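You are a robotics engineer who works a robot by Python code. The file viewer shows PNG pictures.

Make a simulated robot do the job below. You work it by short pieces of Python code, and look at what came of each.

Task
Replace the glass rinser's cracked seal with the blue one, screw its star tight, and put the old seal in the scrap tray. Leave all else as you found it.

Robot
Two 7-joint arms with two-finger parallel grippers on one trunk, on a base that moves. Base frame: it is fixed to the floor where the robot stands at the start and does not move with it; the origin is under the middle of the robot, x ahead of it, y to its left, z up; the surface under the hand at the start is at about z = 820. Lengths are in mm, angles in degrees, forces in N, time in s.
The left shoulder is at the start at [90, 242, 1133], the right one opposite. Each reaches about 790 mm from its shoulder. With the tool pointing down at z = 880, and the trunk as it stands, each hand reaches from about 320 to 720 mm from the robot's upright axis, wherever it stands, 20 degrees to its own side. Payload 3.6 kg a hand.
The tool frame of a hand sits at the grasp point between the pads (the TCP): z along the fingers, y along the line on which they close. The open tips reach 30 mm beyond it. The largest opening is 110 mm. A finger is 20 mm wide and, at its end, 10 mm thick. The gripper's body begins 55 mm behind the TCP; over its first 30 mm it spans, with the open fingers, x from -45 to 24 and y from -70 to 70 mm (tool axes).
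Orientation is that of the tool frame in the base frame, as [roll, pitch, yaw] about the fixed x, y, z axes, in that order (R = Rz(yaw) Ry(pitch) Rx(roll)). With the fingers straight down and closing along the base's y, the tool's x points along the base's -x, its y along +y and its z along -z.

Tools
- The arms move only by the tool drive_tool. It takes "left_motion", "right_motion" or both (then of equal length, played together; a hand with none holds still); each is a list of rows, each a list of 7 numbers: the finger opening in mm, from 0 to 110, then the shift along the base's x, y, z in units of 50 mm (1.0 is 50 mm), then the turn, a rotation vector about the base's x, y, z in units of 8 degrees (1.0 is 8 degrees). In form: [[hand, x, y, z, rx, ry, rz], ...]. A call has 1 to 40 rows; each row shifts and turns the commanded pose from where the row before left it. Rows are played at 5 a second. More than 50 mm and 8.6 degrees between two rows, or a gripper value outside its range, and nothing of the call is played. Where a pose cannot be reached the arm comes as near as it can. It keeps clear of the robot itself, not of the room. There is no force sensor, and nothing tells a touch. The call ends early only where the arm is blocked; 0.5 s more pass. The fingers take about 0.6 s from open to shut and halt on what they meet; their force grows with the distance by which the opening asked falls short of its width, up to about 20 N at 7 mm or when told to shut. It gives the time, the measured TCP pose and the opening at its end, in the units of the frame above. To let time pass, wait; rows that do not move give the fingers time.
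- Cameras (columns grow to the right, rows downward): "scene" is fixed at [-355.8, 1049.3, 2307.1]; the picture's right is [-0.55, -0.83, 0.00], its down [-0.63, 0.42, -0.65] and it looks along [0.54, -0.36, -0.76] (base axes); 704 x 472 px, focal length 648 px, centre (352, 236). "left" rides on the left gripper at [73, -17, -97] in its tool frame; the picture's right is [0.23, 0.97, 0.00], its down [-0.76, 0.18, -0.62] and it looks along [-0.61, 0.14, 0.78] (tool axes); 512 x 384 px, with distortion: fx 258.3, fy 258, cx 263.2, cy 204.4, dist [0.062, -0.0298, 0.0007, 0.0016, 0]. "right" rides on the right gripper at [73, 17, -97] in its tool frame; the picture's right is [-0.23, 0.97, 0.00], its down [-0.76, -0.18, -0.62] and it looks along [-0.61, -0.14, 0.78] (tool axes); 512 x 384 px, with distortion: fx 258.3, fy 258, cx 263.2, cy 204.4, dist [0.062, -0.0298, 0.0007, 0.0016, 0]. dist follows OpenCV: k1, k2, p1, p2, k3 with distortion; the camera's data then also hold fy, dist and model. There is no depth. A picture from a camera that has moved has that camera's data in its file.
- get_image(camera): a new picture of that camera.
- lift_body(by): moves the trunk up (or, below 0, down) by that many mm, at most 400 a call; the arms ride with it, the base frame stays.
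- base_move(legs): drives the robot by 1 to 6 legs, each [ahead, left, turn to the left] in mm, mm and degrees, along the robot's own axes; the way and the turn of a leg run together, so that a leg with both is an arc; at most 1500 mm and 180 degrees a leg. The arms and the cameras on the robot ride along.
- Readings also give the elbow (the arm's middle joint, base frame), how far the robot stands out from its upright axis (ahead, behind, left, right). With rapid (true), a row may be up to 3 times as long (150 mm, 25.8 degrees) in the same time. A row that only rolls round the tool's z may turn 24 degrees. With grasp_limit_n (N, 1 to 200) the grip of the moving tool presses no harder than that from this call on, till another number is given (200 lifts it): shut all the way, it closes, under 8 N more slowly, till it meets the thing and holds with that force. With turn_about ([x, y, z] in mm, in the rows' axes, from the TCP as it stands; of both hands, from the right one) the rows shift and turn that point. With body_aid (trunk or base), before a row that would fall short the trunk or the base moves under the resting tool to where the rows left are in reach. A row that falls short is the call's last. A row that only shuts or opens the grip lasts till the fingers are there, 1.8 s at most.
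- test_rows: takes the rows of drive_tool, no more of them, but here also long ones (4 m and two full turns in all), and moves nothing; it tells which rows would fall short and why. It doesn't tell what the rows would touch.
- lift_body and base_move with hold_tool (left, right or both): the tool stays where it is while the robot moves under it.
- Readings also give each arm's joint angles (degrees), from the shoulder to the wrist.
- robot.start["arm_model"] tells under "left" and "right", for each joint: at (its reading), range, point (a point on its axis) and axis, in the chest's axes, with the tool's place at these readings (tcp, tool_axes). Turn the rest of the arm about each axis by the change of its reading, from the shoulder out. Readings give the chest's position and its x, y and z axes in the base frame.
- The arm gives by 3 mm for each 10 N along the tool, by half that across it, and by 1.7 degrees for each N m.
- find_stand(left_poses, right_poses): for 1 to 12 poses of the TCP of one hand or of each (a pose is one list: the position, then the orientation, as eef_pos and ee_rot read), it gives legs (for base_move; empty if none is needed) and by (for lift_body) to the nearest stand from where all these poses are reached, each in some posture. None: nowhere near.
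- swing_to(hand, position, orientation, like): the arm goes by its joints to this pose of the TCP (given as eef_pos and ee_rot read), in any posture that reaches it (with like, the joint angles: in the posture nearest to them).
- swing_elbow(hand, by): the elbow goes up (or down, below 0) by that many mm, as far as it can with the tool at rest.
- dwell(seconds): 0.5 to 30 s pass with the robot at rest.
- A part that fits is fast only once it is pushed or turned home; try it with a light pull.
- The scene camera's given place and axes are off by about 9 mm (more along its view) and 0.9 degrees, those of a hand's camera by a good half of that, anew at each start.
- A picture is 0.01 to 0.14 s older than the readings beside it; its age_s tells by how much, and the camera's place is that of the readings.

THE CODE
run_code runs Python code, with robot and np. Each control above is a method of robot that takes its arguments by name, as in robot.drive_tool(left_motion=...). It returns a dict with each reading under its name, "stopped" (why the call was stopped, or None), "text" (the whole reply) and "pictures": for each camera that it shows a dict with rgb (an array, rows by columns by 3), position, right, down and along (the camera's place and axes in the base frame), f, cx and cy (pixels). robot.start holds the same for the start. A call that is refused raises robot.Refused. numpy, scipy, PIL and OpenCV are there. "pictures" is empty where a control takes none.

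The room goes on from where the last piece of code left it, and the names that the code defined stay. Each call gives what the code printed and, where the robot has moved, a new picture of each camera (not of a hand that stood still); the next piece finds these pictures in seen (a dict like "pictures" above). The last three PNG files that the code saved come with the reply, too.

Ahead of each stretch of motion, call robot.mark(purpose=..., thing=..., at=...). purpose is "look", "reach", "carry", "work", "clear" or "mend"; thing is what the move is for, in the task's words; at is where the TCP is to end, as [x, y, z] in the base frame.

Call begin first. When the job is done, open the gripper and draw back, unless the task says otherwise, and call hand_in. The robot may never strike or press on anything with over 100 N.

Request:
begin()

```text
The code runs in /workdir/runs/start0.
time_s: 0.0
left_eef_pos: [384.7, 421.3, 1117.6]
left_ee_rot: [179.9, -0.1, -179.9]
left_finger_gap: 109.8
left_joint angles: [16.1, 128.6, 1.1, 111.5, 158.5, -98.6, 47.7]
left_elbow: [101.5, 482.8, 1328.3]
right_eef_pos: [474.6, 2.6, 1038.4]
right_ee_rot: [180.0, 0.0, 180.0]
right_finger_gap: 109.9
right_joint angles: [117.4, 11.2, -92.4, 90.1, -110.0, 110.6, -137.2]
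right_elbow: [390.3, -276.9, 1215.8]
trunk travel left (down, up): [-250.0, 513.0]
robot x, y, heading: [1.9, -1.7, 0.1]
stands out: [534.0, 270.0, 560.0, 330.0]
chest position: [71.3, 0.1, 1137.2]
chest axes: [[0.9805, 0.0, -0.1965], [0.0, 1.0, -0.0002], [0.1965, 0.0002, 0.9805]]
at 0 s; pictures: scene, right, left
```

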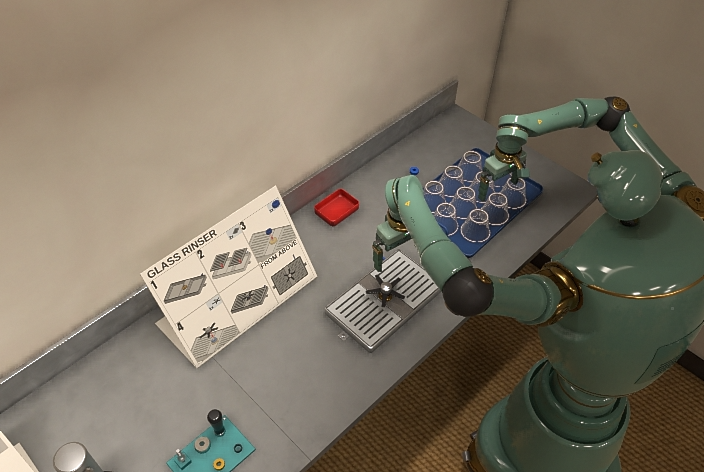

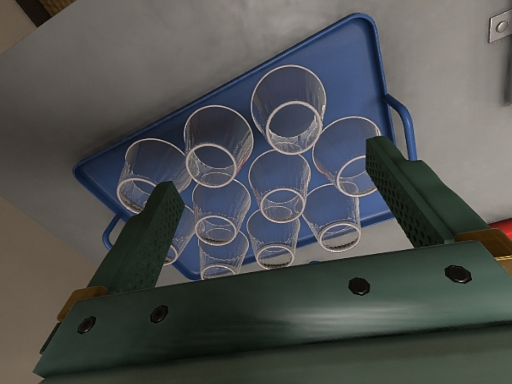

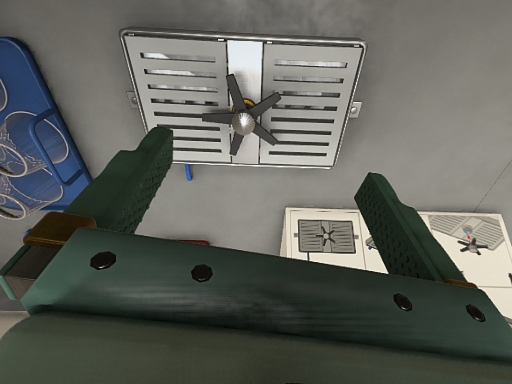

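```python
from PIL import Image
import cv2, os
print(robot.start.keys())
P=robot.start['pictures']
for k,v in P.items():
    print(k,{a:(b if a!='rgb' else b.shape) for a,b in v.items()})
def crop(img,x0,y0,x1,y1,s,name):
    im=Image.fromarray(img[y0:y1,x0:x1]).resize((int((x1-x0)*s),int((y1-y0)*s)),Image.LANCZOS); im.save(name)
crop(P['scene']['rgb'],130,175,330,375,5,'a.png')
crop(P['scene']['rgb'],300,150,470,360,5,'b.png')
crop(P['left']['rgb'],100,10,390,200,4,'c.png')
print(robot.start['arm_model'])
```

```text
dict_keys(['stopped', 'text', 'time_s', 'left_eef_pos', 'left_ee_rot', 'left_finger_gap', 'left_joint angles', 'left_elbow', 'right_eef_pos', 'right_ee_rot', 'right_finger_gap', 'right_joint angles', 'right_elbow', 'trunk travel left (down, up)', 'robot x, y, heading', 'stands out', 'chest position', 'chest axes', 'pictures', 'arm_model'])
scene {'position': array([-355.8, 1049.3, 2307.1]), 'right': array([-0.5541, -0.8324,  0.    ]), 'down': array([-0.6295,  0.4191, -0.6543]), 'along': array([ 0.5446, -0.3626, -0.7563]), 'f': 648.4, 'cx': 352.0, 'cy': 236.0, 'age_s': 0.092, 'rgb': (472, 704, 3)}
right {'position': array([ 403.8,   19.3, 1135.8]), 'right': array([ 2.274e-01,  9.738e-01, -9.000e-04]), 'down': array([ 0.7624, -0.1774,  0.6223]), 'along': array([ 0.6058, -0.1423, -0.7828]), 'f': 258.3, 'cx': 263.2, 'cy': 204.4, 'fy': 258.0, 'dist': array([ 0.062 , -0.0298,  0.0007,  0.0016,  0.    ]), 'model': 'radial', 'age_s': 0.025, 'rgb': (384, 512, 3)}
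left {'position': array([ 313.2,  404.3, 1215.7]), 'right': array([-2.298e-01,  9.732e-01, -2.000e-04]), 'down': array([0.7615, 0.18  , 0.6227]), 'along': array([ 0.6061,  0.1429, -0.7825]), 'f': 258.3, 'cx': 263.2, 'cy': 204.4, 'fy': 258.0, 'dist': array([ 0.062 , -0.0298,  0.0007,  0.0016,  0.    ]), 'model': 'radial', 'age_s': 0.024, 'rgb': (384, 512, 3)}
{'left': {'at': [16.08, 128.63, 1.07, 111.53, 158.51, -98.62, 47.73], 'range': [[-66.0, 170.0], [-23.0, 147.0], [-147.0, 147.0], [2.0, 144.0], [-164.0, 164.0], [-164.0, 164.0], [-172.0, 172.0]], 'point': [[19.3, 173.5, 0.2], [19.3, 241.5, 0.2], [3.1, 314.6, 56.4], [-6.8, 484.9, 195.9], [86.6, 478.5, 220.0], [273.3, 420.2, 230.0], [284.1, 420.3, 176.0]], 'axis': [[0.0, -1.0, -0.0002], [0.9607, 0.0, 0.2774], [0.1732, -0.7811, -0.5999], [0.2347, 0.6243, -0.7451], [-0.9534, 0.2975, -0.0509], [-0.7262, -0.5834, 0.3638], [-0.1971, -0.0006, 0.9804]], 'slides': [False, False, False, False, False, False, False], 'tcp': [310.7, 420.3, 43.7], 'tool_axes': [[-0.9804, -0.0009, -0.1971], [-0.001, 1.0, 0.0004], [0.1971, 0.0006, -0.9804]]}, 'right': {'at': [117.4, 11.24, -92.43, 90.06, -110.05, 110.57, -137.25], 'range': [[-66.0, 170.0], [-23.0, 147.0], [-147.0, 147.0], [2.0, 144.0], [-164.0, 164.0], [-164.0, 164.0], [-172.0, 172.0]], 'point': [[19.4, -173.9, 0.1], [19.4, -241.9, 0.1], [100.8, -260.2, 42.4], [296.6, -274.2, 142.6], [339.6, -189.5, 160.5], [377.1, 2.4, 170.7], [387.9, 2.4, 116.8]], 'axis': [[0.0, -1.0, -0.0002], [0.4606, 0.0002, -0.8876], [0.8706, -0.195, 0.4517], [-0.4529, 0.0414, 0.8906], [0.1915, 0.9801, 0.0518], [-0.4781, 0.6358, -0.606], [0.1965, -0.0001, -0.9805]], 'slides': [False, False, False, False, False, False, False], 'tcp': [414.5, 2.4, -15.6], 'tool_axes': [[-0.9805, -0.0001, -0.1965], [-0.0001, 1.0, -0.0001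], [0.1965, -0.0001, -0.9805]]}}
at 0 s; pictures: a.png, b.png, c.png
```

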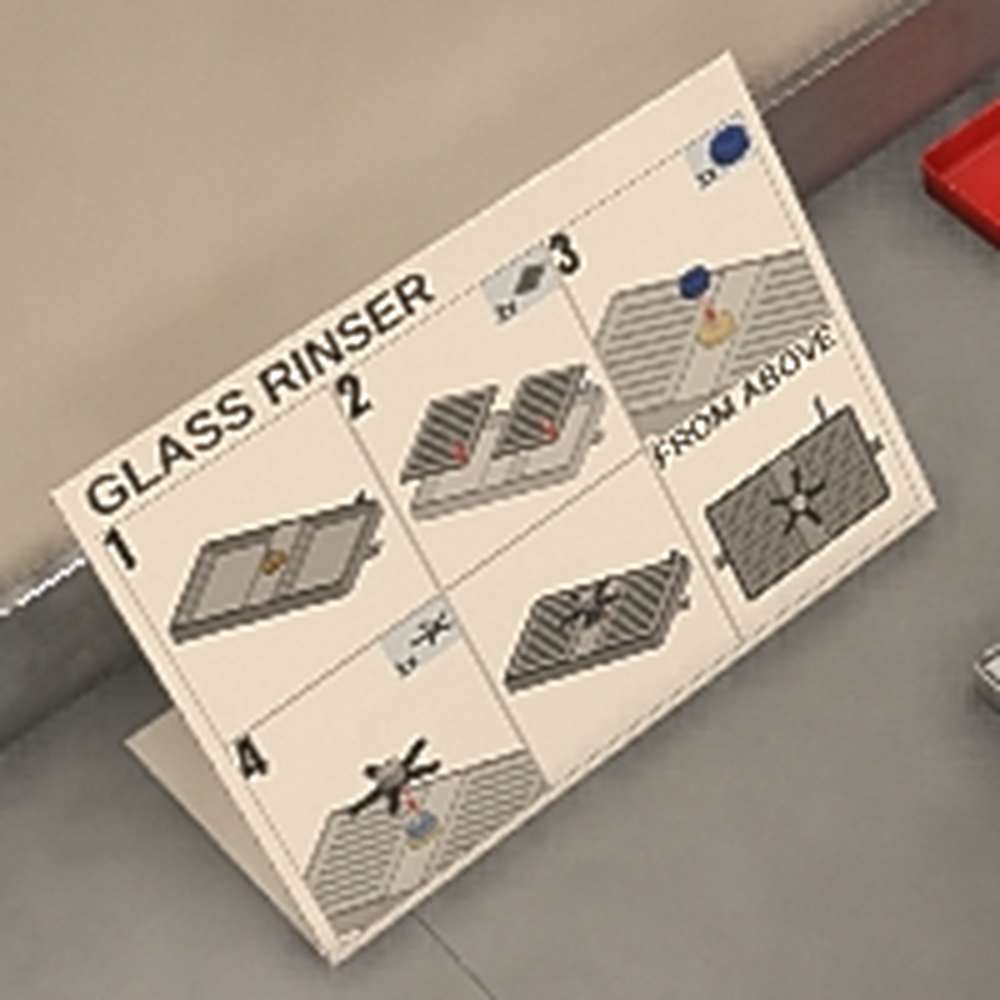

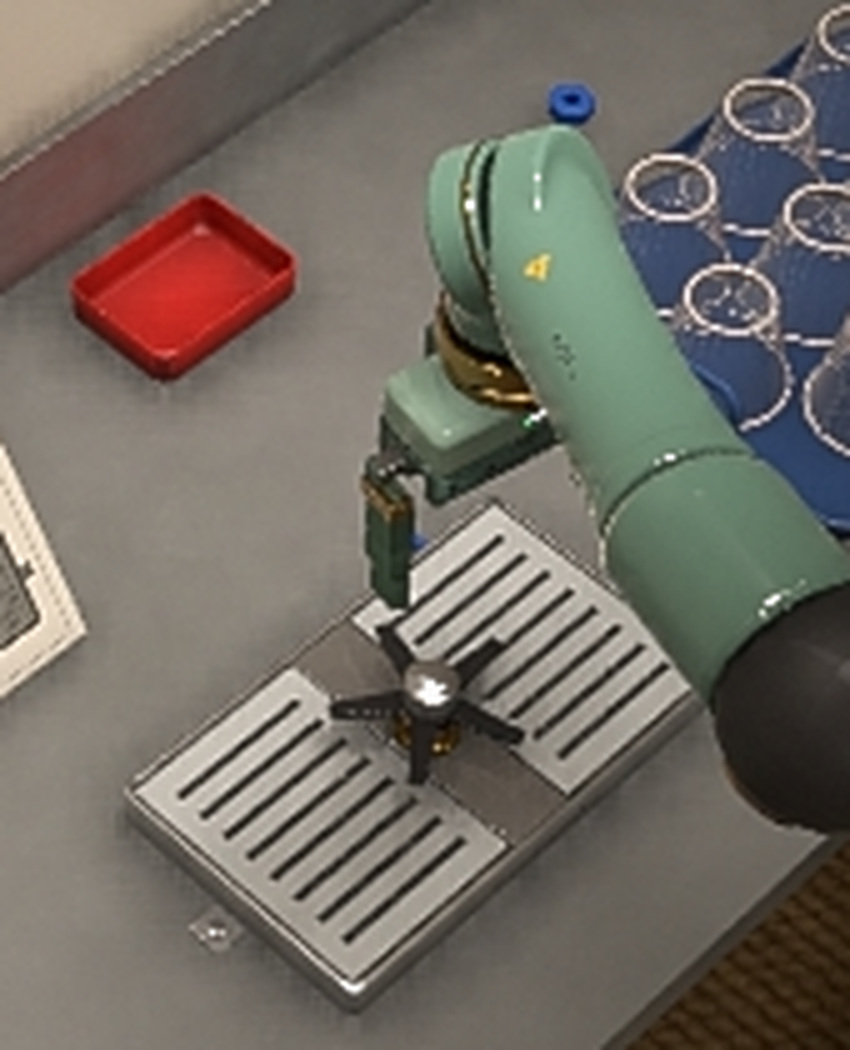

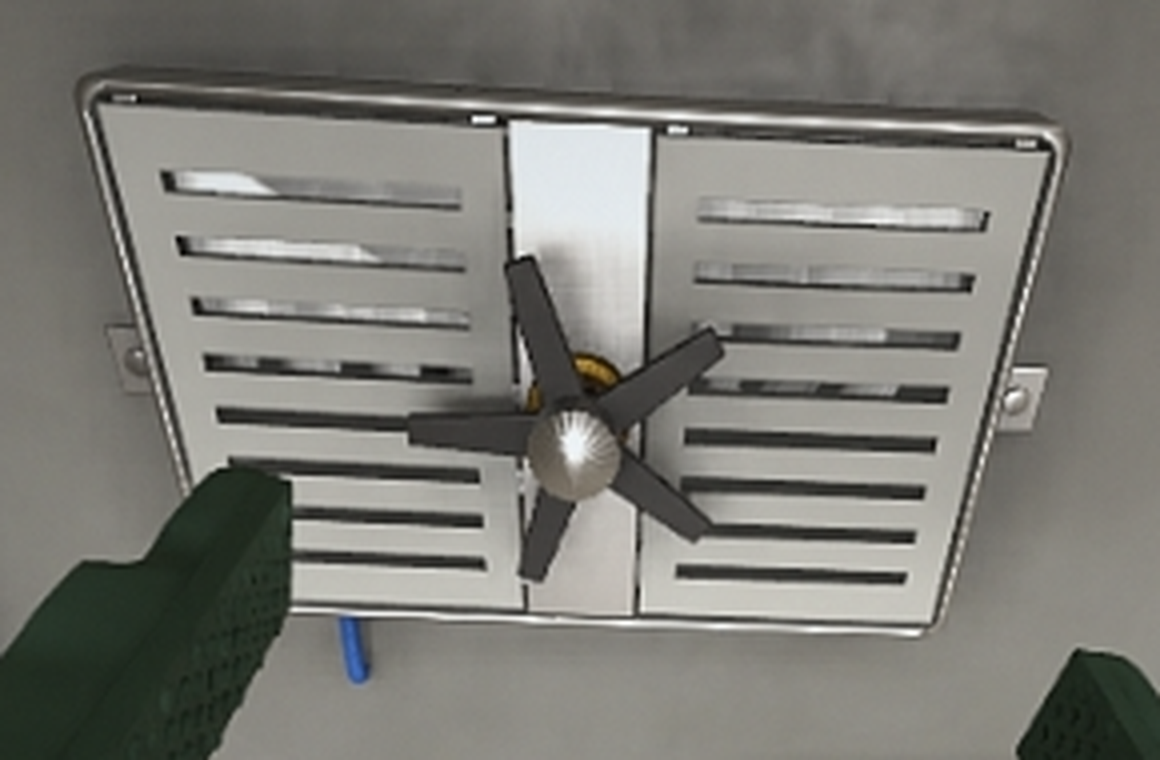

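```python
from scipy.spatial.transform import Rotation as Rot
def ray(c,u,v):
    if 'dist' in c:
        K=np.array([[c['f'],0,c['cx']],[0,c['fy'],c['cy']],[0,0,1]])
        p=cv2.undistortPoints(np.array([[[u,v]]],float),K,np.array(c['dist']))[0,0]
    else: p=[(u-c['cx'])/c['f'],(v-c['cy'])/c['f']]
    d=c['right']*p[0]+c['down']*p[1]+c['along']
    return np.array(c['position'],float),d/np.linalg.norm(d)
def onz(c,u,v,z):
    o,d=ray(c,u,v); return o+d*(z-o[2])/d[2]
def proj(c,p):
    q=np.array(p,float)-c['position']; x=np.array([q@c['right'],q@c['down'],q@c['along']])
    if 'dist' in c:
        K=np.array([[c['f'],0,c['cx']],[0,c['fy'],c['cy']],[0,0,1]])
        return cv2.projectPoints(x.reshape(1,1,3),np.zeros(3),np.zeros(3),K,np.array(c['dist']))[0][0,0]
    return np.array([c['cx']+c['f']*x[0]/x[2],c['cy']+c['f']*x[1]/x[2]])
def tri(*obs):
    A=np.zeros((3,3));b=np.zeros(3);R=[]
    for c,u,v in obs:
        o,d=ray(c,u,v);M=np.eye(3)-np.outer(d,d);A+=M;b+=M@o;R.append((o,M))
    p=np.linalg.solve(A,b)
    return p,[round(float(np.linalg.norm(M@(p-o))),1) for o,M in R]
np.set_printoptions(precision=1,suppress=True)
S=P['scene'];L=P['left'];Rr=P['right']
def s_(x,y):return (S,300+x/5-.5,150+y/5-.5)
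def l_(x,y):return (L,100+x/4-.5,10+y/4-.5)
print('dome',tri(s_(432,686),l_(574,455)))
print('screwL',tri(s_(215,932),l_(1015,400)))
print('corner near left',tri(s_(352,995),l_(1058,130)))
print('corner far left',tri(s_(130,795),l_(935,630)))
for z in (820,):
    print('seal',onz(*s_(572,103),z+8)); print('tray',onz(*s_(185,285),z+15))
    for p in [(75,295),(200,195),(295,265),(165,365)]: print(onz(*s_(*p),z+25))
    print('screw',onz(*s_(215,932),z+3),onz(*l_(1015,400),z+3),onz(*l_(135,360),z+3))
crop(P['scene']['rgb'],40,380,290,472,4,'a.png')
crop(P['right']['rgb'],256,150,512,300,4,'b.png')
crop(P['left']['rgb'],270,190,512,300,4,'c.png')
```

```text
dome (array([434.2, 409.8, 926.7]), [6.8, 6.8])
screwL (array([413.4, 559.8, 844.4]), [8.1, 8.1])
corner near left (array([333.8, 528.5, 866.9]), [6.4, 6.4])
corner far left (array([498. , 559.8, 864.5]), [8.9, 8.9])
seal [835.7  10.1 828. ]
tray [832.5 316.3 835. ]
[855.  382.6 845. ]
[885.5 270.6 845. ]
[800.9 254.8 845. ]
[775.  367.6 845. ]
screw [433.3 554.4 823. ] [410.9 564.6 823. ] [471.4 248.  823. ]
at 0 s; pictures: a.png, b.png, c.png
```

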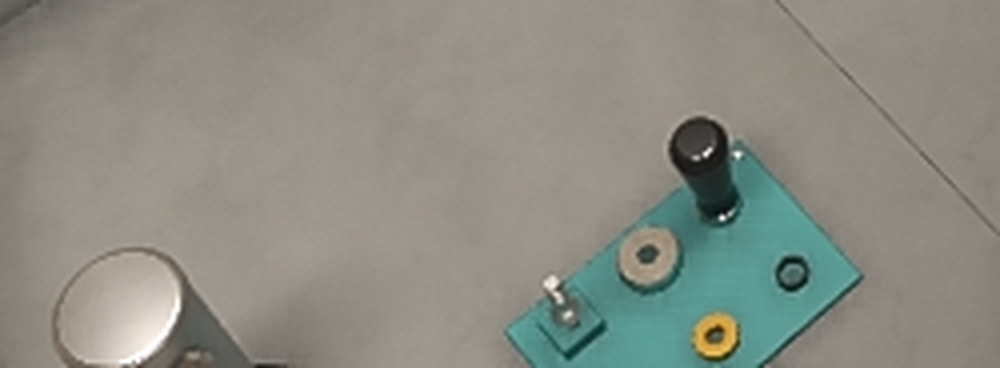

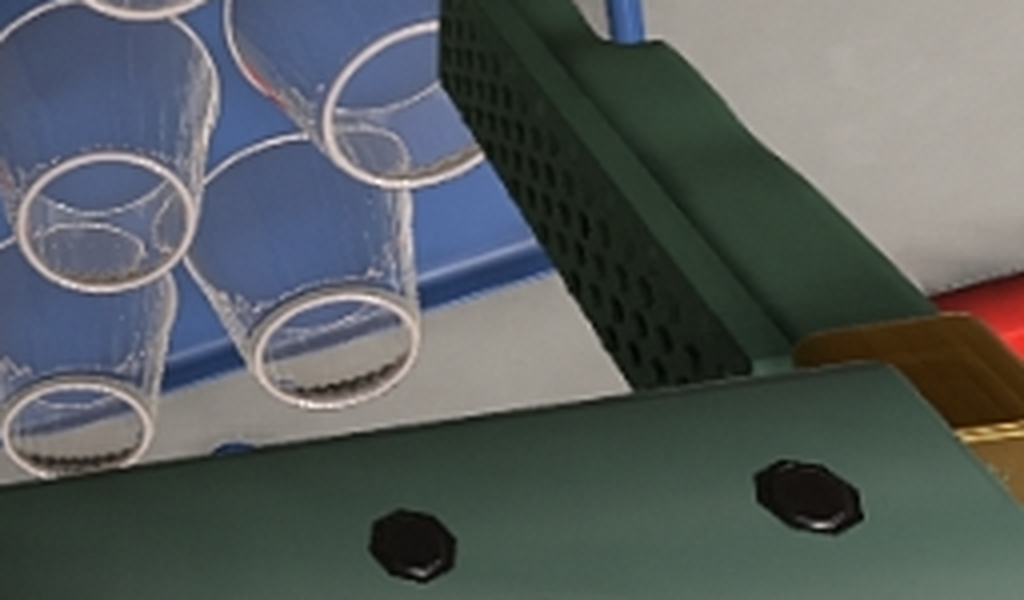

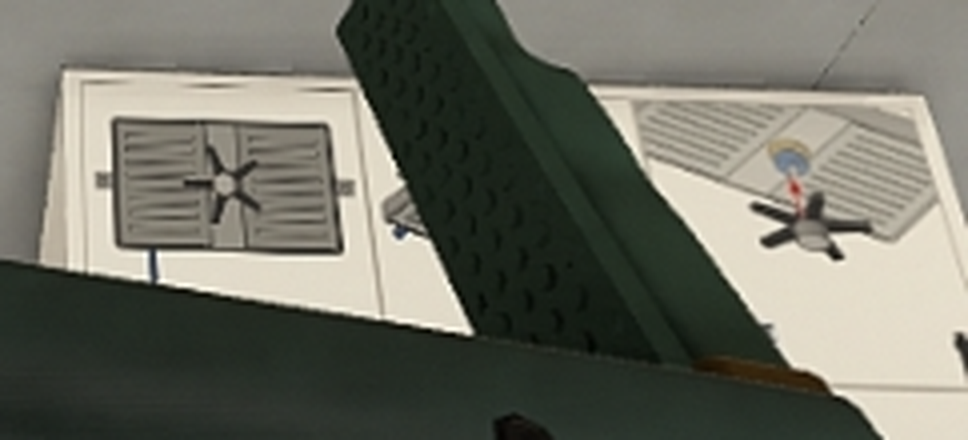

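```python
for p in [(306,467),(420,360),(594,196),(457,105),(0,410),(200,275)]: print(p,onz(S,*p,820))
print('right cam edge',onz(Rr,0,55,820),onz(Rr,75,0,820))
print('blue tray',[onz(Rr,*p,835) for p in [(72,170),(365,12),(197,280),(415,205)]])
print('blue tray scene',[onz(S,*p,835) for p in [(543,186),(471,258),(472,149)]])
print('seal right cam',onz(Rr,314.5,263.5,830))
print('card',[onz(L,*p,820) for p in [(285,207),(500,214)]],[onz(S,*p,820) for p in [(317,278),(197,368),(155,323)]])
dn=[180,0,180]
star=[445,408,900]
print(robot.find_stand(left_poses=[star+dn],right_poses=[[445,408,890]+dn,[830,316,870]+dn,[830,10,850]+dn]))
print(robot.find_stand(right_poses=[[830,10,850]+dn]))
print(robot.find_stand(left_poses=[star+dn,[830,316,870]+dn]))
crop(P['scene']['rgb'],380,250,704,472,3,'a.png')
```

```text
(306, 467) [184.8 817.5 820. ]
(420, 360) [261.9 425.5 820. ]
(594, 196) [ 426.5 -402.9  820. ]
(457, 105) [1031.1 -337.6  820. ]
(0, 410) [ 723.7 1371.3  820. ]
(200, 275) [834.1 783.4 820. ]
right cam edge [ 389.5 -262.3  820. ] [ 367.9 -155.1  820. ]
blue tray [array([ 522.7, -268.1,  835. ]), array([437.8, 106.7, 835. ]), array([ 788.4, -201.5,  835. ]), array([687.8, 180.2, 835. ])]
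blue tray scene [array([ 540.8, -285.7,  835. ]), array([441.3, 101.7, 835. ]), array([ 803.6, -212.2,  835. ])]
seal right cam [796.7  23.8 830. ]
card [array([616.2, 519.9, 820. ]), array([536.6, 930.6, 820. ])] [array([638. , 508.4, 820. ]), array([561.9, 918.4, 820. ]), array([751.4, 955.1, 820. ])]
{'stopped': None, 'text': 'legs: [[150.0, 150.0, 0.0], [0.0, 0.0, 60.0]]\nby: 0.0', 'legs': [[150.0, 150.0, 0.0], [0.0, 0.0, 60.0]], 'by': 0.0, 'pictures': {}}
{'stopped': None, 'text': 'legs: [[225.0, -75.0, 0.0], [0.0, 0.0, 30.0]]\nby: 0.0', 'legs': [[225.0, -75.0, 0.0], [0.0, 0.0, 30.0]], 'by': 0.0, 'pictures': {}}
{'stopped': None, 'text': 'legs: [[225.0, -75.0, 0.0], [0.0, 0.0, -15.0]]\nby: 0.0', 'legs': [[225.0, -75.0, 0.0], [0.0, 0.0, -15.0]], 'by': 0.0, 'pictures': {}}
at 0 s; pictures: scene, a.png
```

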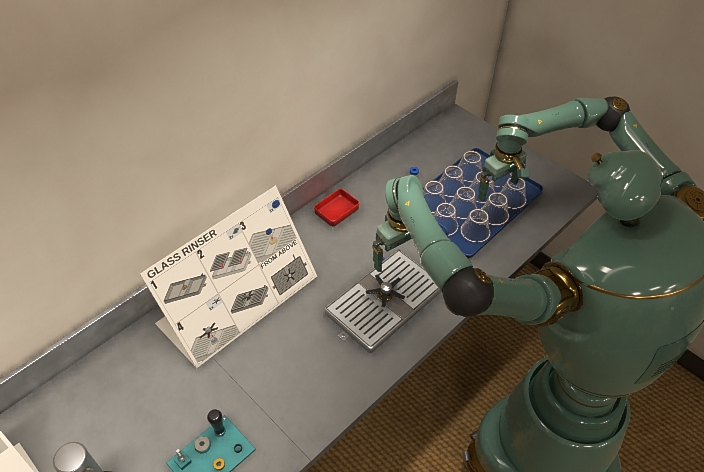

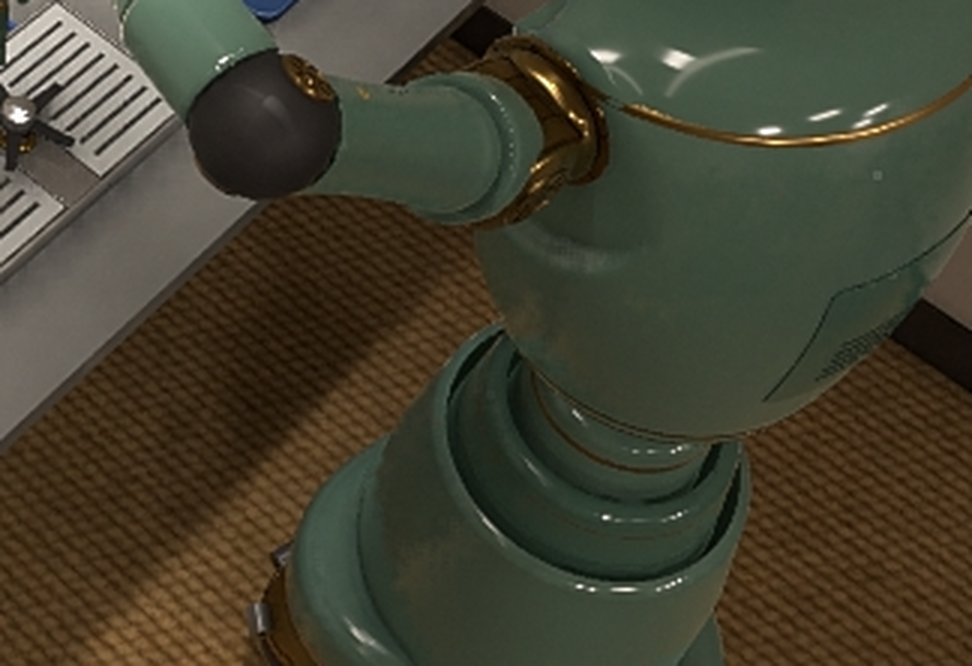

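```python
from scipy.optimize import least_squares
AM=robot.start['arm_model']
def fk(h,q,full=False):
    m=AM[h];R=np.eye(3);t=np.zeros(3);pts=[]
    for i in range(7):
        a=np.array(m['axis'][i]);a=a/np.linalg.norm(a);p=np.array(m['point'][i])
        pts.append(R@p+t)
        Ri=Rot.from_rotvec(a*np.radians(q[i]-m['at'][i])).as_matrix()
        t=R@(p-Ri@p)+t;R=R@Ri
    out=(R@np.array(m['tcp'])+t,R@np.array(m['tool_axes']).T)
    return out+(pts,) if full else out
def RM(e): return Rot.from_euler('xyz',e,degrees=True).as_matrix()
def Rz(a): return Rot.from_euler('z',a,degrees=True).as_matrix()
C0=np.array(robot.start['chest position']);CA0=np.array(robot.start['chest axes']).T
def chest(x,y,hd,dz=0): return np.array([x,y,dz])+Rz(hd)@C0, Rz(hd)@CA0
def ik(h,ch,p,R,q0,w=0.02):
    c,A=ch;pl=A.T@(np.array(p)-c);Rl=A.T@R;rg=np.array(AM[h]['range'])
    q0=np.clip(q0,rg[:,0]+3.1,rg[:,1]-3.1)
    def f(q):
        a,b=fk(h,q);return np.r_[a-pl,Rot.from_matrix(b@Rl.T).as_rotvec()*300,w*(q-q0)]
    r=least_squares(f,q0,bounds=(rg[:,0]+3,rg[:,1]-3),max_nfev=60)
    return r.x,np.linalg.norm(r.fun[:6])
for h in('left','right'):
    a,b,pts=fk(h,AM[h]['at'],True);print(h,C0+CA0@a,[ (C0+CA0@x).round() for x in pts])
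    print(np.linalg.norm(pts[3]-pts[1]),np.linalg.norm(pts[5]-pts[3]))
# glasses (top rings)
gl=[((433.5,187.5),(339.5,237)),((453.5,172),(275,256)),((446,209.5),(362,176))]
for a,b in gl: print(tri((S,*a),(Rr,*b)))
crop(P['scene']['rgb'],400,135,560,265,6,'a.png')
crop(P['right']['rgb'],60,0,440,290,3,'b.png')
```

```text
left [ 384.5  420.4 1118.9] [array([  90.,  174., 1134.]), array([  90.,  242., 1134.]), array([  85.,  315., 1192.]), array([ 103.,  485., 1331.]), array([ 199.,  479., 1336.]), array([ 384.,  420., 1309.]), array([ 384.,  420., 1254.])]
313.40590294377034 289.4907770551594
right [ 474.7    2.5 1040.5] [array([  90., -174., 1134.]), array([  90., -242., 1134.]), array([ 178., -260., 1159.]), array([ 390., -274., 1219.]), array([ 436., -189., 1228.]), array([ 475.,    3., 1230.]), array([ 475.,    3., 1175.])]
313.3518469707814 289.44329323720734
(array([677.6,  59.5, 894.6]), [7.7, 7.7])
(array([697.4, -34.2, 893.9]), [8.3, 8.3])
(array([580.2,  87.9, 901.1]), [6.9, 6.9])
at 0 s; pictures: a.png, b.png
```

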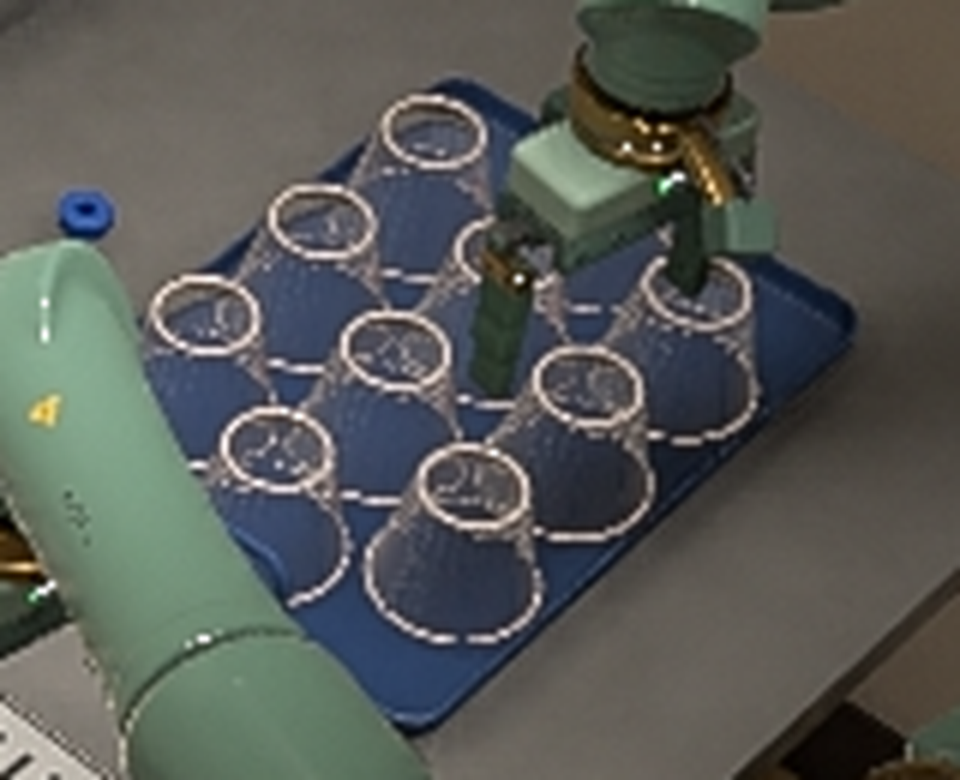

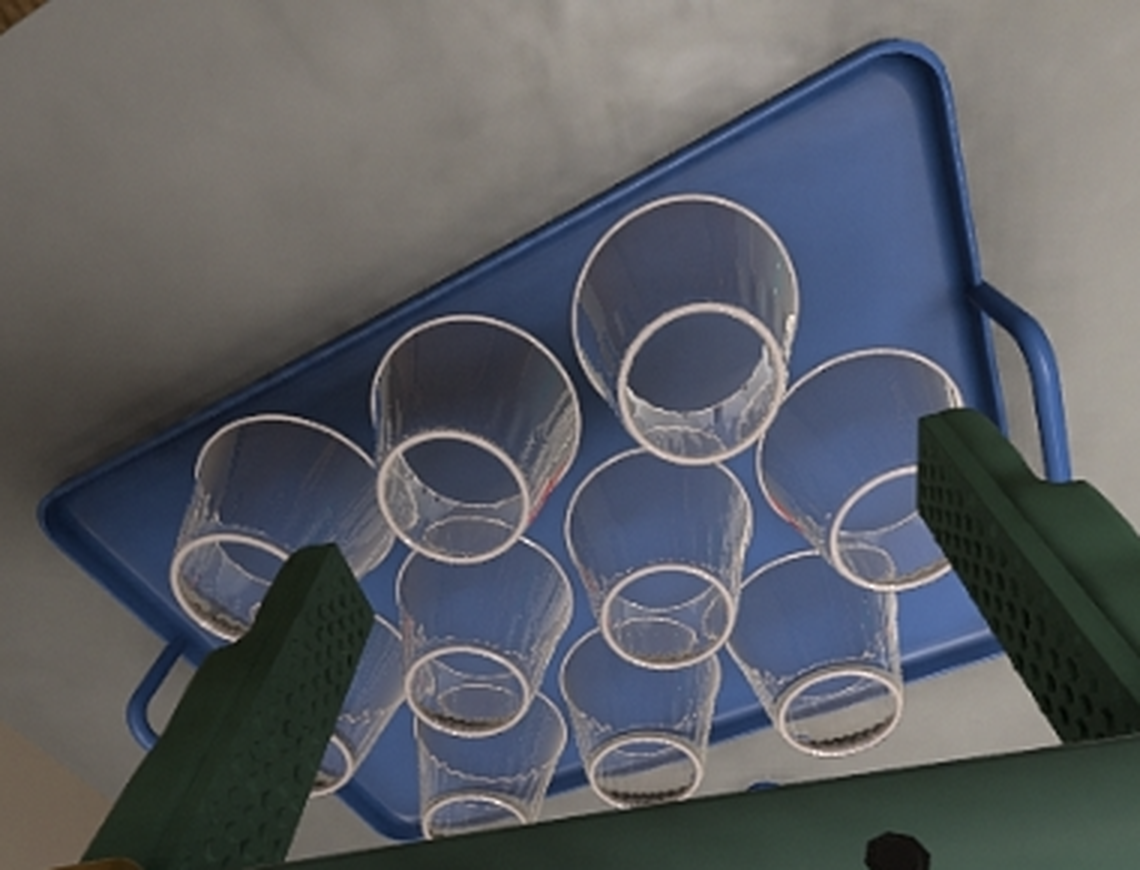

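```python
for z in (890,900,910,920):
    c=onz(*l_(574,455),z); 
    tips=[onz(*l_(*p),z-18) for p in [(520,258),(718,340),(705,535),(531,580),(409,430)]]
    print(z,c,'dia',np.linalg.norm(onz(*l_(528,455),z)-onz(*l_(620,455),z)).round(1),'tips c',np.mean(tips,0),[round(float(np.linalg.norm(t-np.mean(tips,0))),1) for t in tips],[round(float(np.degrees(np.arctan2(*(t-np.mean(tips,0))[1::-1])))) for t in tips])
for z in (840,845,850,855):
    cs=[onz(*l_(*p),z) for p in [(510,121),(652,128),(636,614),(528,611)]];print(z,np.mean(cs,0),np.linalg.norm(cs[0]-cs[1]).round(1),np.linalg.norm(cs[1]-cs[2]).round(1))
ch=chest(0,0,0)
q=np.array(AM['left']['at'])
for z,yaw in [(1080,-30),(1040,-90),(1000,-150),(960,-190),(930,-200)]:
    q,e=ik('left',ch,[441,407,z],Rz(yaw)@RM([180,0,180]),q);print(z,yaw,q,round(e,1))
rows=[[110,(441-384.7)/50/2,(407-421.3)/50/2,-80/50,0,0,-90/8],[110,(441-384.7)/50/2,(407-421.3)/50/2,-100/50,0,0,-90/8],[110,0,0,0,0,0,-20/8],[110,0,0,0,0,0,-20/8],[110,0,0,0,0,0,-20/8]]
print(robot.test_rows(left_motion=rows)['text'])
```

```text
890 [441.7 407.9 890. ] dia 29.5 tips c [442.9 408.  872. ] [56.0, 55.3, 56.0, 56.0, 55.8] [-152, 137, 65, -7, -79]
900 [437.8 407.8 900. ] dia 28.6 tips c [439.1 407.9 882. ] [54.4, 53.7, 54.4, 54.4, 54.2] [-152, 137, 65, -7, -79]
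910 [433.9 407.7 910. ] dia 27.7 tips c [435.3 407.8 892. ] [52.7, 52.1, 52.8, 52.8, 52.6] [-152, 137, 65, -7, -79]
920 [429.9 407.5 920. ] dia 26.8 tips c [431.6 407.7 902. ] [51.1, 50.5, 51.2, 51.1, 51.0] [-152, 137, 65, -7, -79]
840 [443.1 407.8 840. ] 43.3 167.7
845 [441.3 407.8 845. ] 42.7 165.5
850 [439.6 407.8 850. ] 42.1 163.2
855 [437.9 407.7 855. ] 41.5 161.0
1080 -30 [ -3.9 125.4  16.  105.2 151.3 -95.3  20.7] 0.0
1040 -90 [ -14.2  114.8   28.1  108.2  142.4 -100.6  -30.6] 0.0
1000 -150 [ -25.8  109.1   37.5  110.1  135.  -100.9  -87.8] 0.0
960 -190 [ -35.3  106.9   42.1  111.1  128.1  -96.5 -128.5] 0.0
930 -200 [ -40.6  106.8   42.6  111.1  123.1  -91.4 -140. ] 0.0
every row is in reach
at 0 s; pictures: scene
```

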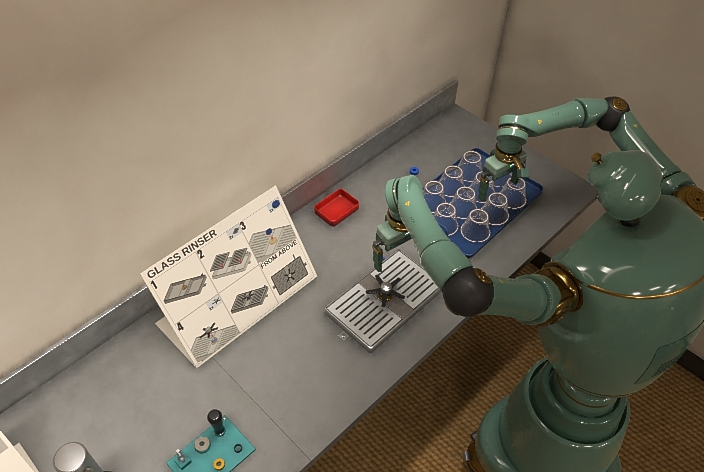

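```python
D0=RM([180,0,180])
def down(yaw): return Rz(yaw)@D0
cmd={h:dict(p=np.array(robot.start[h+'_eef_pos'],float),R=RM(robot.start[h+'_ee_rot']),g=110.) for h in('left','right')}
last=dict(robot.start)
def plan(h,wps,step=45,ang=8.0,st=None):
    """wps: list of dict(p,R or spin,g,n)"""
    s=st or cmd[h];p=s['p'].copy();R=s['R'].copy();g=s['g'];rows=[]
    for w in wps:
        p1=np.array(w.get('p',p),float)+np.array(w.get('d',[0,0,0]),float);g1=w.get('g',g)
        sp=w.get('spin',0)
        R1=w['R'] if 'R' in w else Rz(sp)@R
        rest=Rot.from_matrix((Rz(sp)@R).T@R1).as_rotvec()
        tot=np.hypot(sp,np.degrees(np.linalg.norm(rest)))
        n=max(w.get('n',1),int(np.ceil(np.linalg.norm(p1-p)/w.get('step',step)-1e-6)),int(np.ceil(tot/w.get('ang',ang)-1e-6)))
        Rp=R
        for i in range(1,n+1):
            Ri=Rz(sp*i/n)@R@Rot.from_rotvec(rest*i/n).as_matrix()
            rv=np.degrees(Rot.from_matrix(Ri@Rp.T).as_rotvec());Rp=Ri
            gi=g1 if w.get('gnow') else g+(g1-g)*i/n
            rows.append([float(gi)]+[float(x) for x in (p1-p)/n/50]+[float(x) for x in rv/8])
        p,R,g=p1,R1,g1
    return rows,dict(p=p,R=R,g=g)
def show(r,hs=('left','right')):
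    global last
    last=r
    print('t',r['time_s'],'stopped',r['stopped'])
    for h in hs:
        print(h,r[h+'_eef_pos'],r[h+'_ee_rot'],'gap',r[h+'_finger_gap'],'q',r[h+'_joint angles'],'err',np.array(r[h+'_eef_pos'])-cmd[h]['p'],np.degrees(Rot.from_matrix(RM(r[h+'_ee_rot'])@cmd[h]['R'].T).as_rotvec()))
def go(h,wps,**kw):
    rows,st=plan(h,wps)
    r=robot.drive_tool(**{h+'_motion':rows},**kw);cmd[h]=st;show(r,(h,));return r
def test(h,wps):
    rows,st=plan(h,wps);print(len(rows),robot.test_rows(**{h+'_motion':rows})['text'])
V={}
def snap(name,cam):
    c=dict(robot.get_image(camera=cam)['pictures'][cam]);V[name]=c;return c
robot.mark(purpose='reach',thing="the rinser's star",at=[441,408,912])
r=go('left',[dict(p=[441,408,1010],R=down(-100),spin=-100,g=80)])
print(r['text'])
```

```text
t 4.2 stopped None
left [441.1, 407.1, 1009.0] [-179.8, 0.1, 79.9] gap 80.2 q [-19.1, 111.9, 30.5, 109.8, 137.6, -98.8, -40.0] err [ 0.1 -0.9 -1. ] [-0.1  0.2 -0.1]
time_s: 4.2
left_eef_pos: [441.1, 407.1, 1009.0]
left_ee_rot: [-179.8, 0.1, 79.9]
left_finger_gap: 80.2
left_joint angles: [-19.1, 111.9, 30.5, 109.8, 137.6, -98.8, -40.0]
left_elbow: [178.1, 524.9, 1231.2]
right_eef_pos: [474.5, 2.7, 1038.3]
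right_ee_rot: [180.0, -0.1, 180.0]
right_finger_gap: 109.9
right_joint angles: [117.6, 11.2, -92.4, 90.1, -110.0, 110.7, -137.3]
right_elbow: [390.3, -276.9, 1215.8]
left joints allow a turn about the tool's z of: [140.0, -250.0]
trunk travel left (down, up): [-250.0, 513.0]
robot x, y, heading: [1.9, -1.7, 0.1]
stands out: [534.0, 270.0, 601.0, 330.0]
chest position: [71.4, 0.5, 1135.1]
chest axes: [[0.9803, 0.0, -0.1975], [0.0, 1.0, -0.0002], [0.1975, 0.0002, 0.9803]]
at 4 s; pictures: scene, left
```

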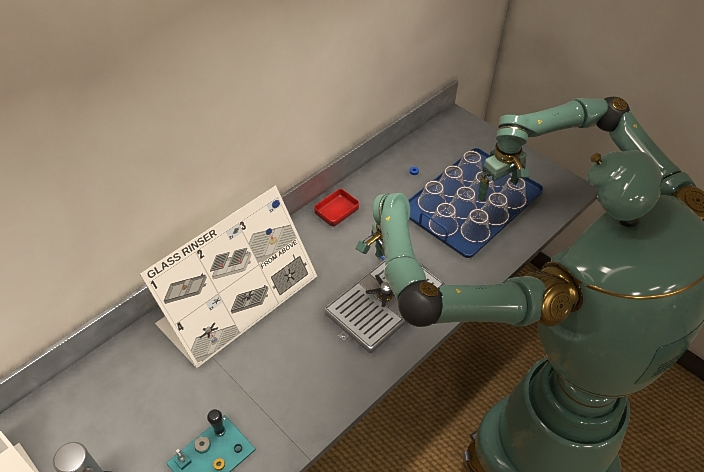

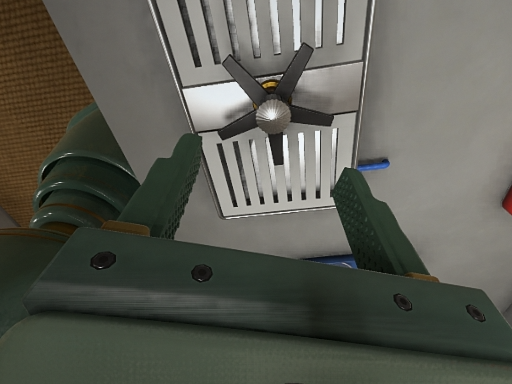

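```python
V['L0']=L;V['L1']=dict(seen['left'])
crop(V['L1']['rgb'],200,30,350,180,7,'a.png')
crop(V['L0']['rgb'],190,60,300,170,9,'b.png')
```

```text
at 4 s; pictures: a.png, b.png
```

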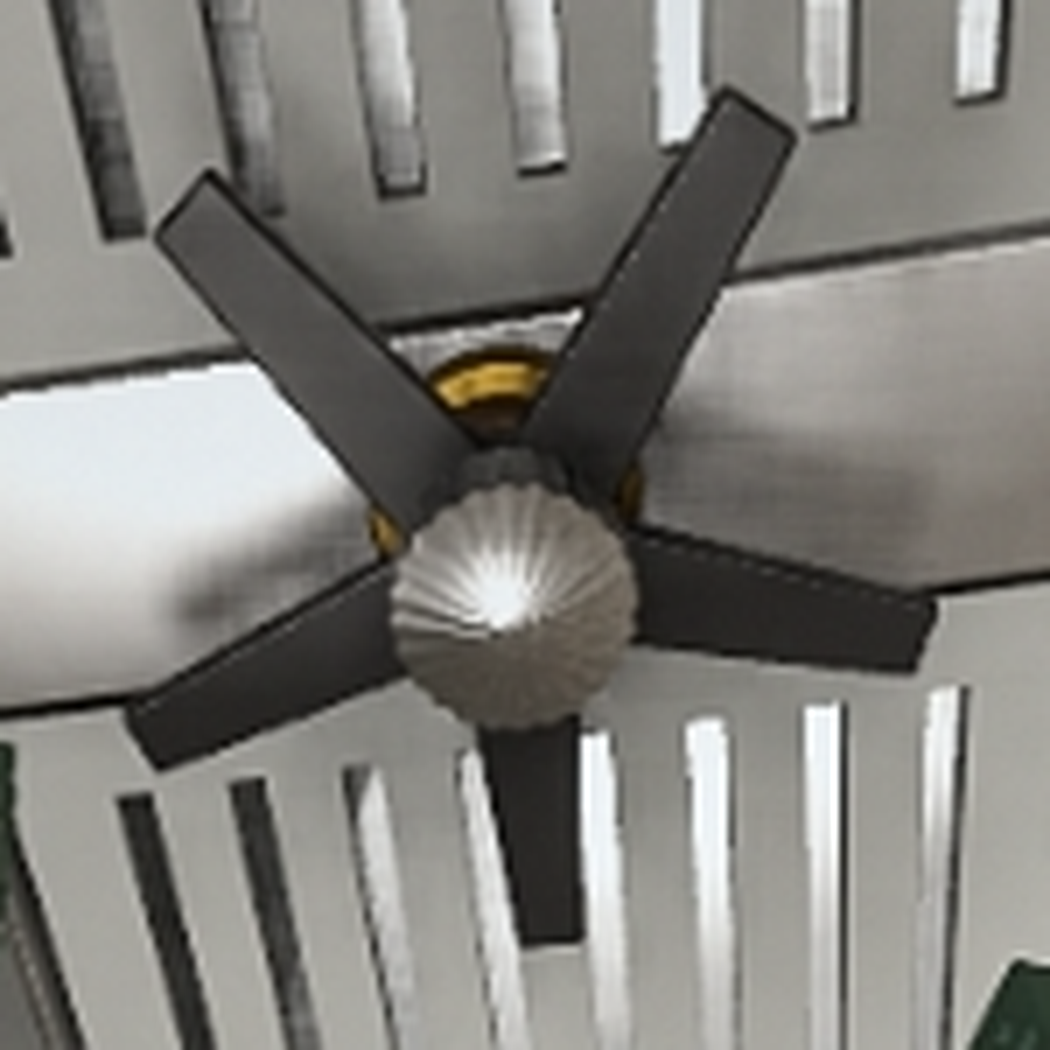

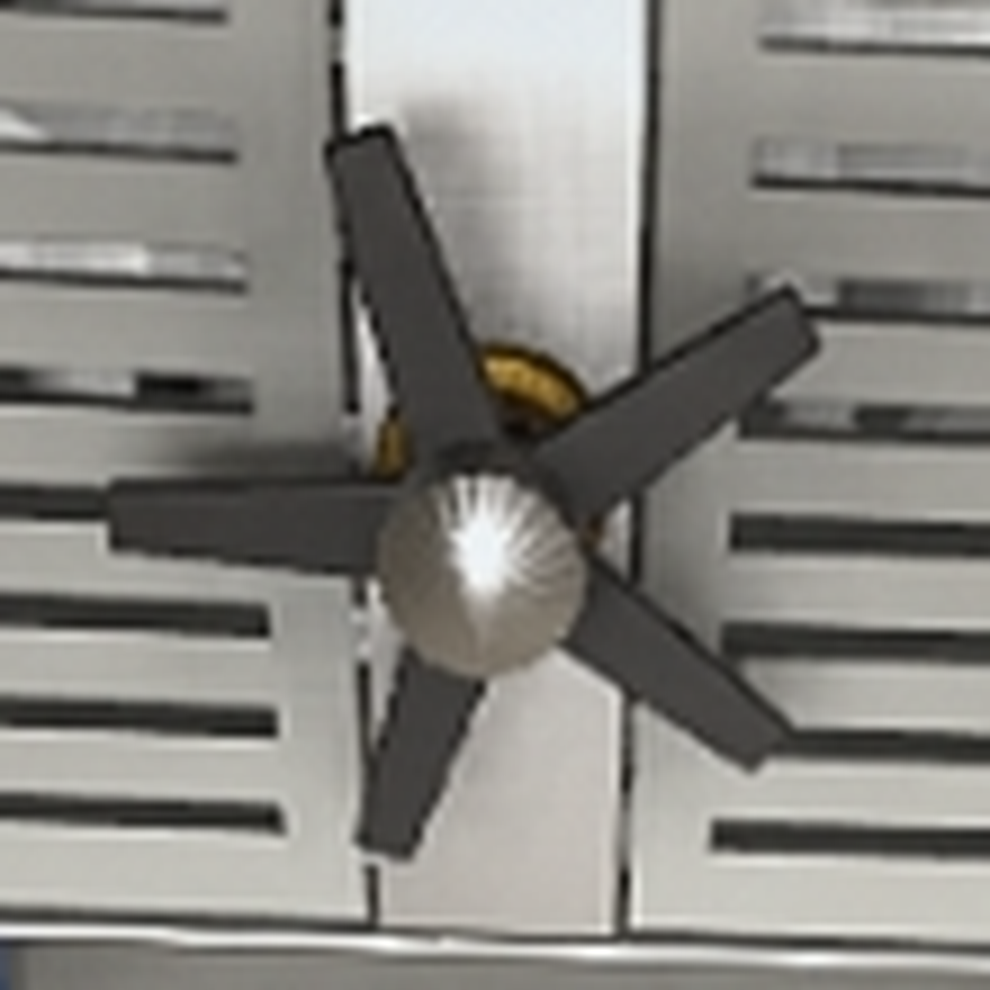

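```python
def zz(name,x0,y0,s): return lambda x,y:(V[name],x0+x/s-.5,y0+y/s-.5)
a0=zz('L0',190,60,9);a1=zz('L1',200,30,7)
# arms at -152,137,65,-7,-79
T0=[(362,143),(806,320),(772,752),(384,853),(112,517)]
T1=[(143,738),(187,210),(760,118),(926,637),(553,943)]
tips=[]
for u,v in zip(T0,T1):
    p,e=tri(a0(*u),a1(*v));tips.append(p);print(p,e)
print('centre',np.mean(tips,0))
print('knob',tri(a0(482,576),a1(514,606)))
```

```text
[397.7 379.6 870.5] [3.1, 3.1]
[405.9 443.6 868.8] [3.4, 3.4]
[469.9 455.9 870.4] [3.5, 3.5]
[500.9 399.4 872.2] [3.0, 3.0]
[456.5 351.3 871.3] [3.3, 3.3]
centre [446.2 406.  870.6]
knob (array([446.2, 406. , 885.8]), [3.1, 3.1])
at 4 s; pictures: none, as the robot has not moved
```

```python
r=go('left',[dict(p=[444,407,950],R=down(-210),spin=-110,g=56)])
V['L2']=dict(r['pictures']['left']) if 'left' in r['pictures'] else snap('L2','left')
print([l for l in r['text'].split('\n') if 'allow' in l])
crop(V['L2']['rgb'],170,50,370,250,5,'a.png')
```

```text
t 7.6 stopped None
left [443.6, 406.7, 950.7] [180.0, 0.2, -30.2] gap 60.1 q [-38.4, 106.6, 45.2, 111.0, 127.4, -97.1, -148.0] err [-0.4 -0.3  0.7] [ 0.1  0.2 -0.2]
["left joints allow a turn about the tool's z of: [20.0, -360.0]"]
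at 8 s; pictures: scene, left, a.png
```

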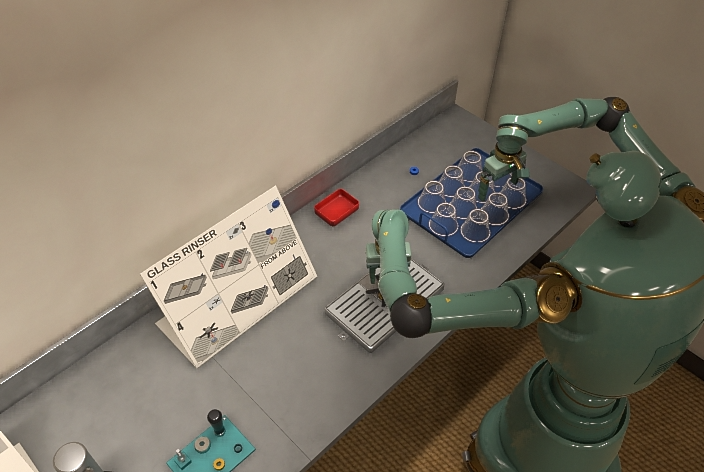

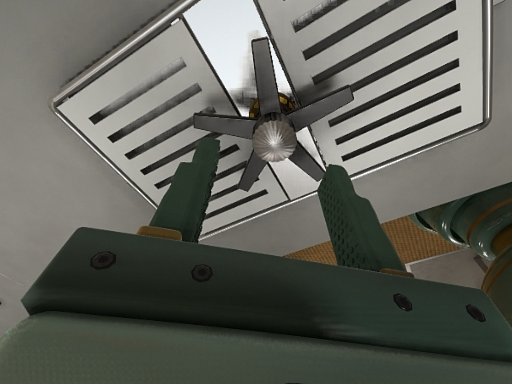

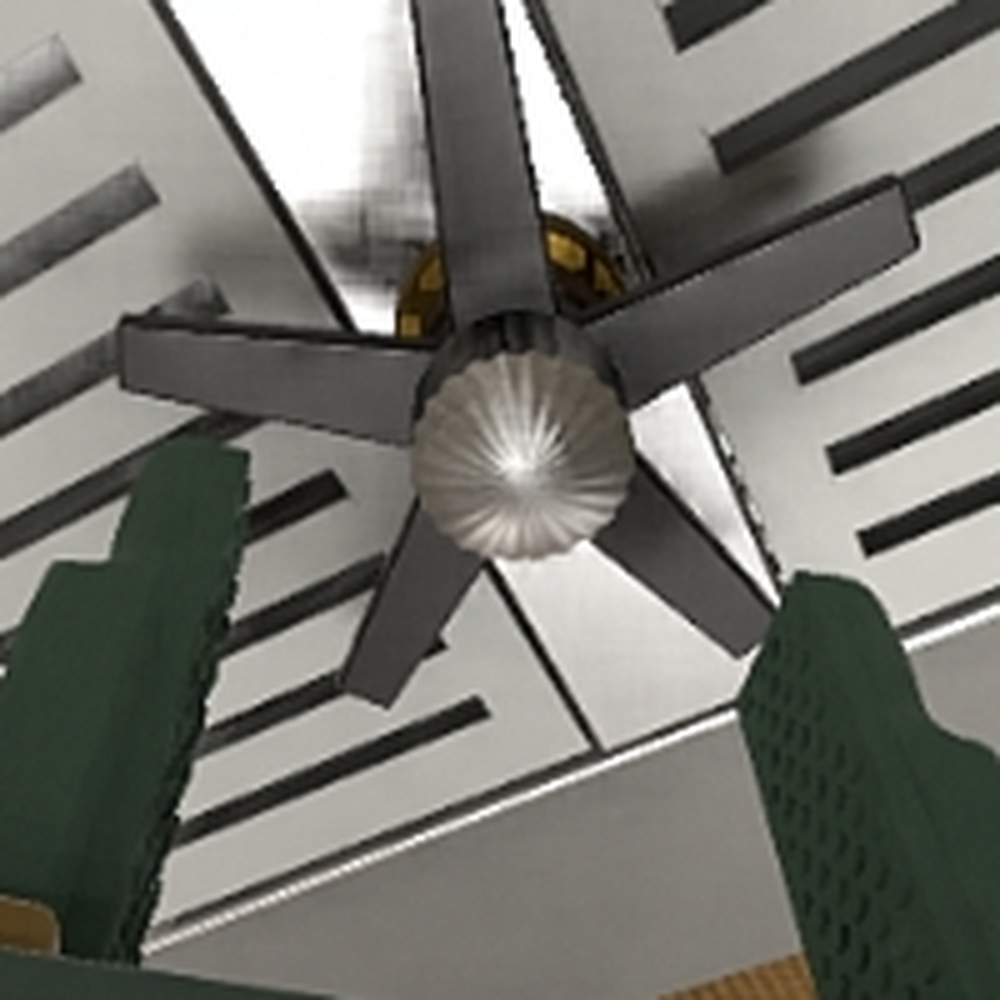

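```python
def projN(c,Pn):
    q=np.asarray(Pn,float).reshape(-1,3)-c['position'];X=np.stack([q@c['right'],q@c['down'],q@c['along']],1)
    x=X[:,0]/X[:,2];y=X[:,1]/X[:,2]
    if 'dist' in c:
        k1,k2,p1,p2,k3=c['dist'];r2=x*x+y*y;f=1+k1*r2+k2*r2*r2
        x,y=x*f+2*p1*x*y+p2*(r2+2*x*x),y*f+p1*(r2+2*y*y)+2*p2*x*y
        bad=(r2>2.5)|(X[:,2]<=0);x=np.where(bad,99,x)
    return np.stack([c['cx']+c['f']*x,c['cy']+c.get('fy',c['f'])*y],1)
def rect(c,cx,cy,z,hw,hh,s):
    # top view: up=+x, left=+y
    ys=cy-(np.arange(int(2*hw*s))/s-hw);xs=cx-(np.arange(int(2*hh*s))/s-hh)
    Y,X=np.meshgrid(ys,xs);uv=projN(c,np.stack([X,Y,np.full_like(X,z)],-1)).astype(np.float32).reshape(X.shape+(2,))
    return cv2.remap(c['rgb'],uv[...,0],uv[...,1],cv2.INTER_CUBIC)
for k,n in zip(['L0','L1','L2'],'abc'):
    Image.fromarray(rect(V[k],444,407,845,170,120,3)).save(n+'.png')
```

```text
at 8 s; pictures: a.png, b.png, c.png
```

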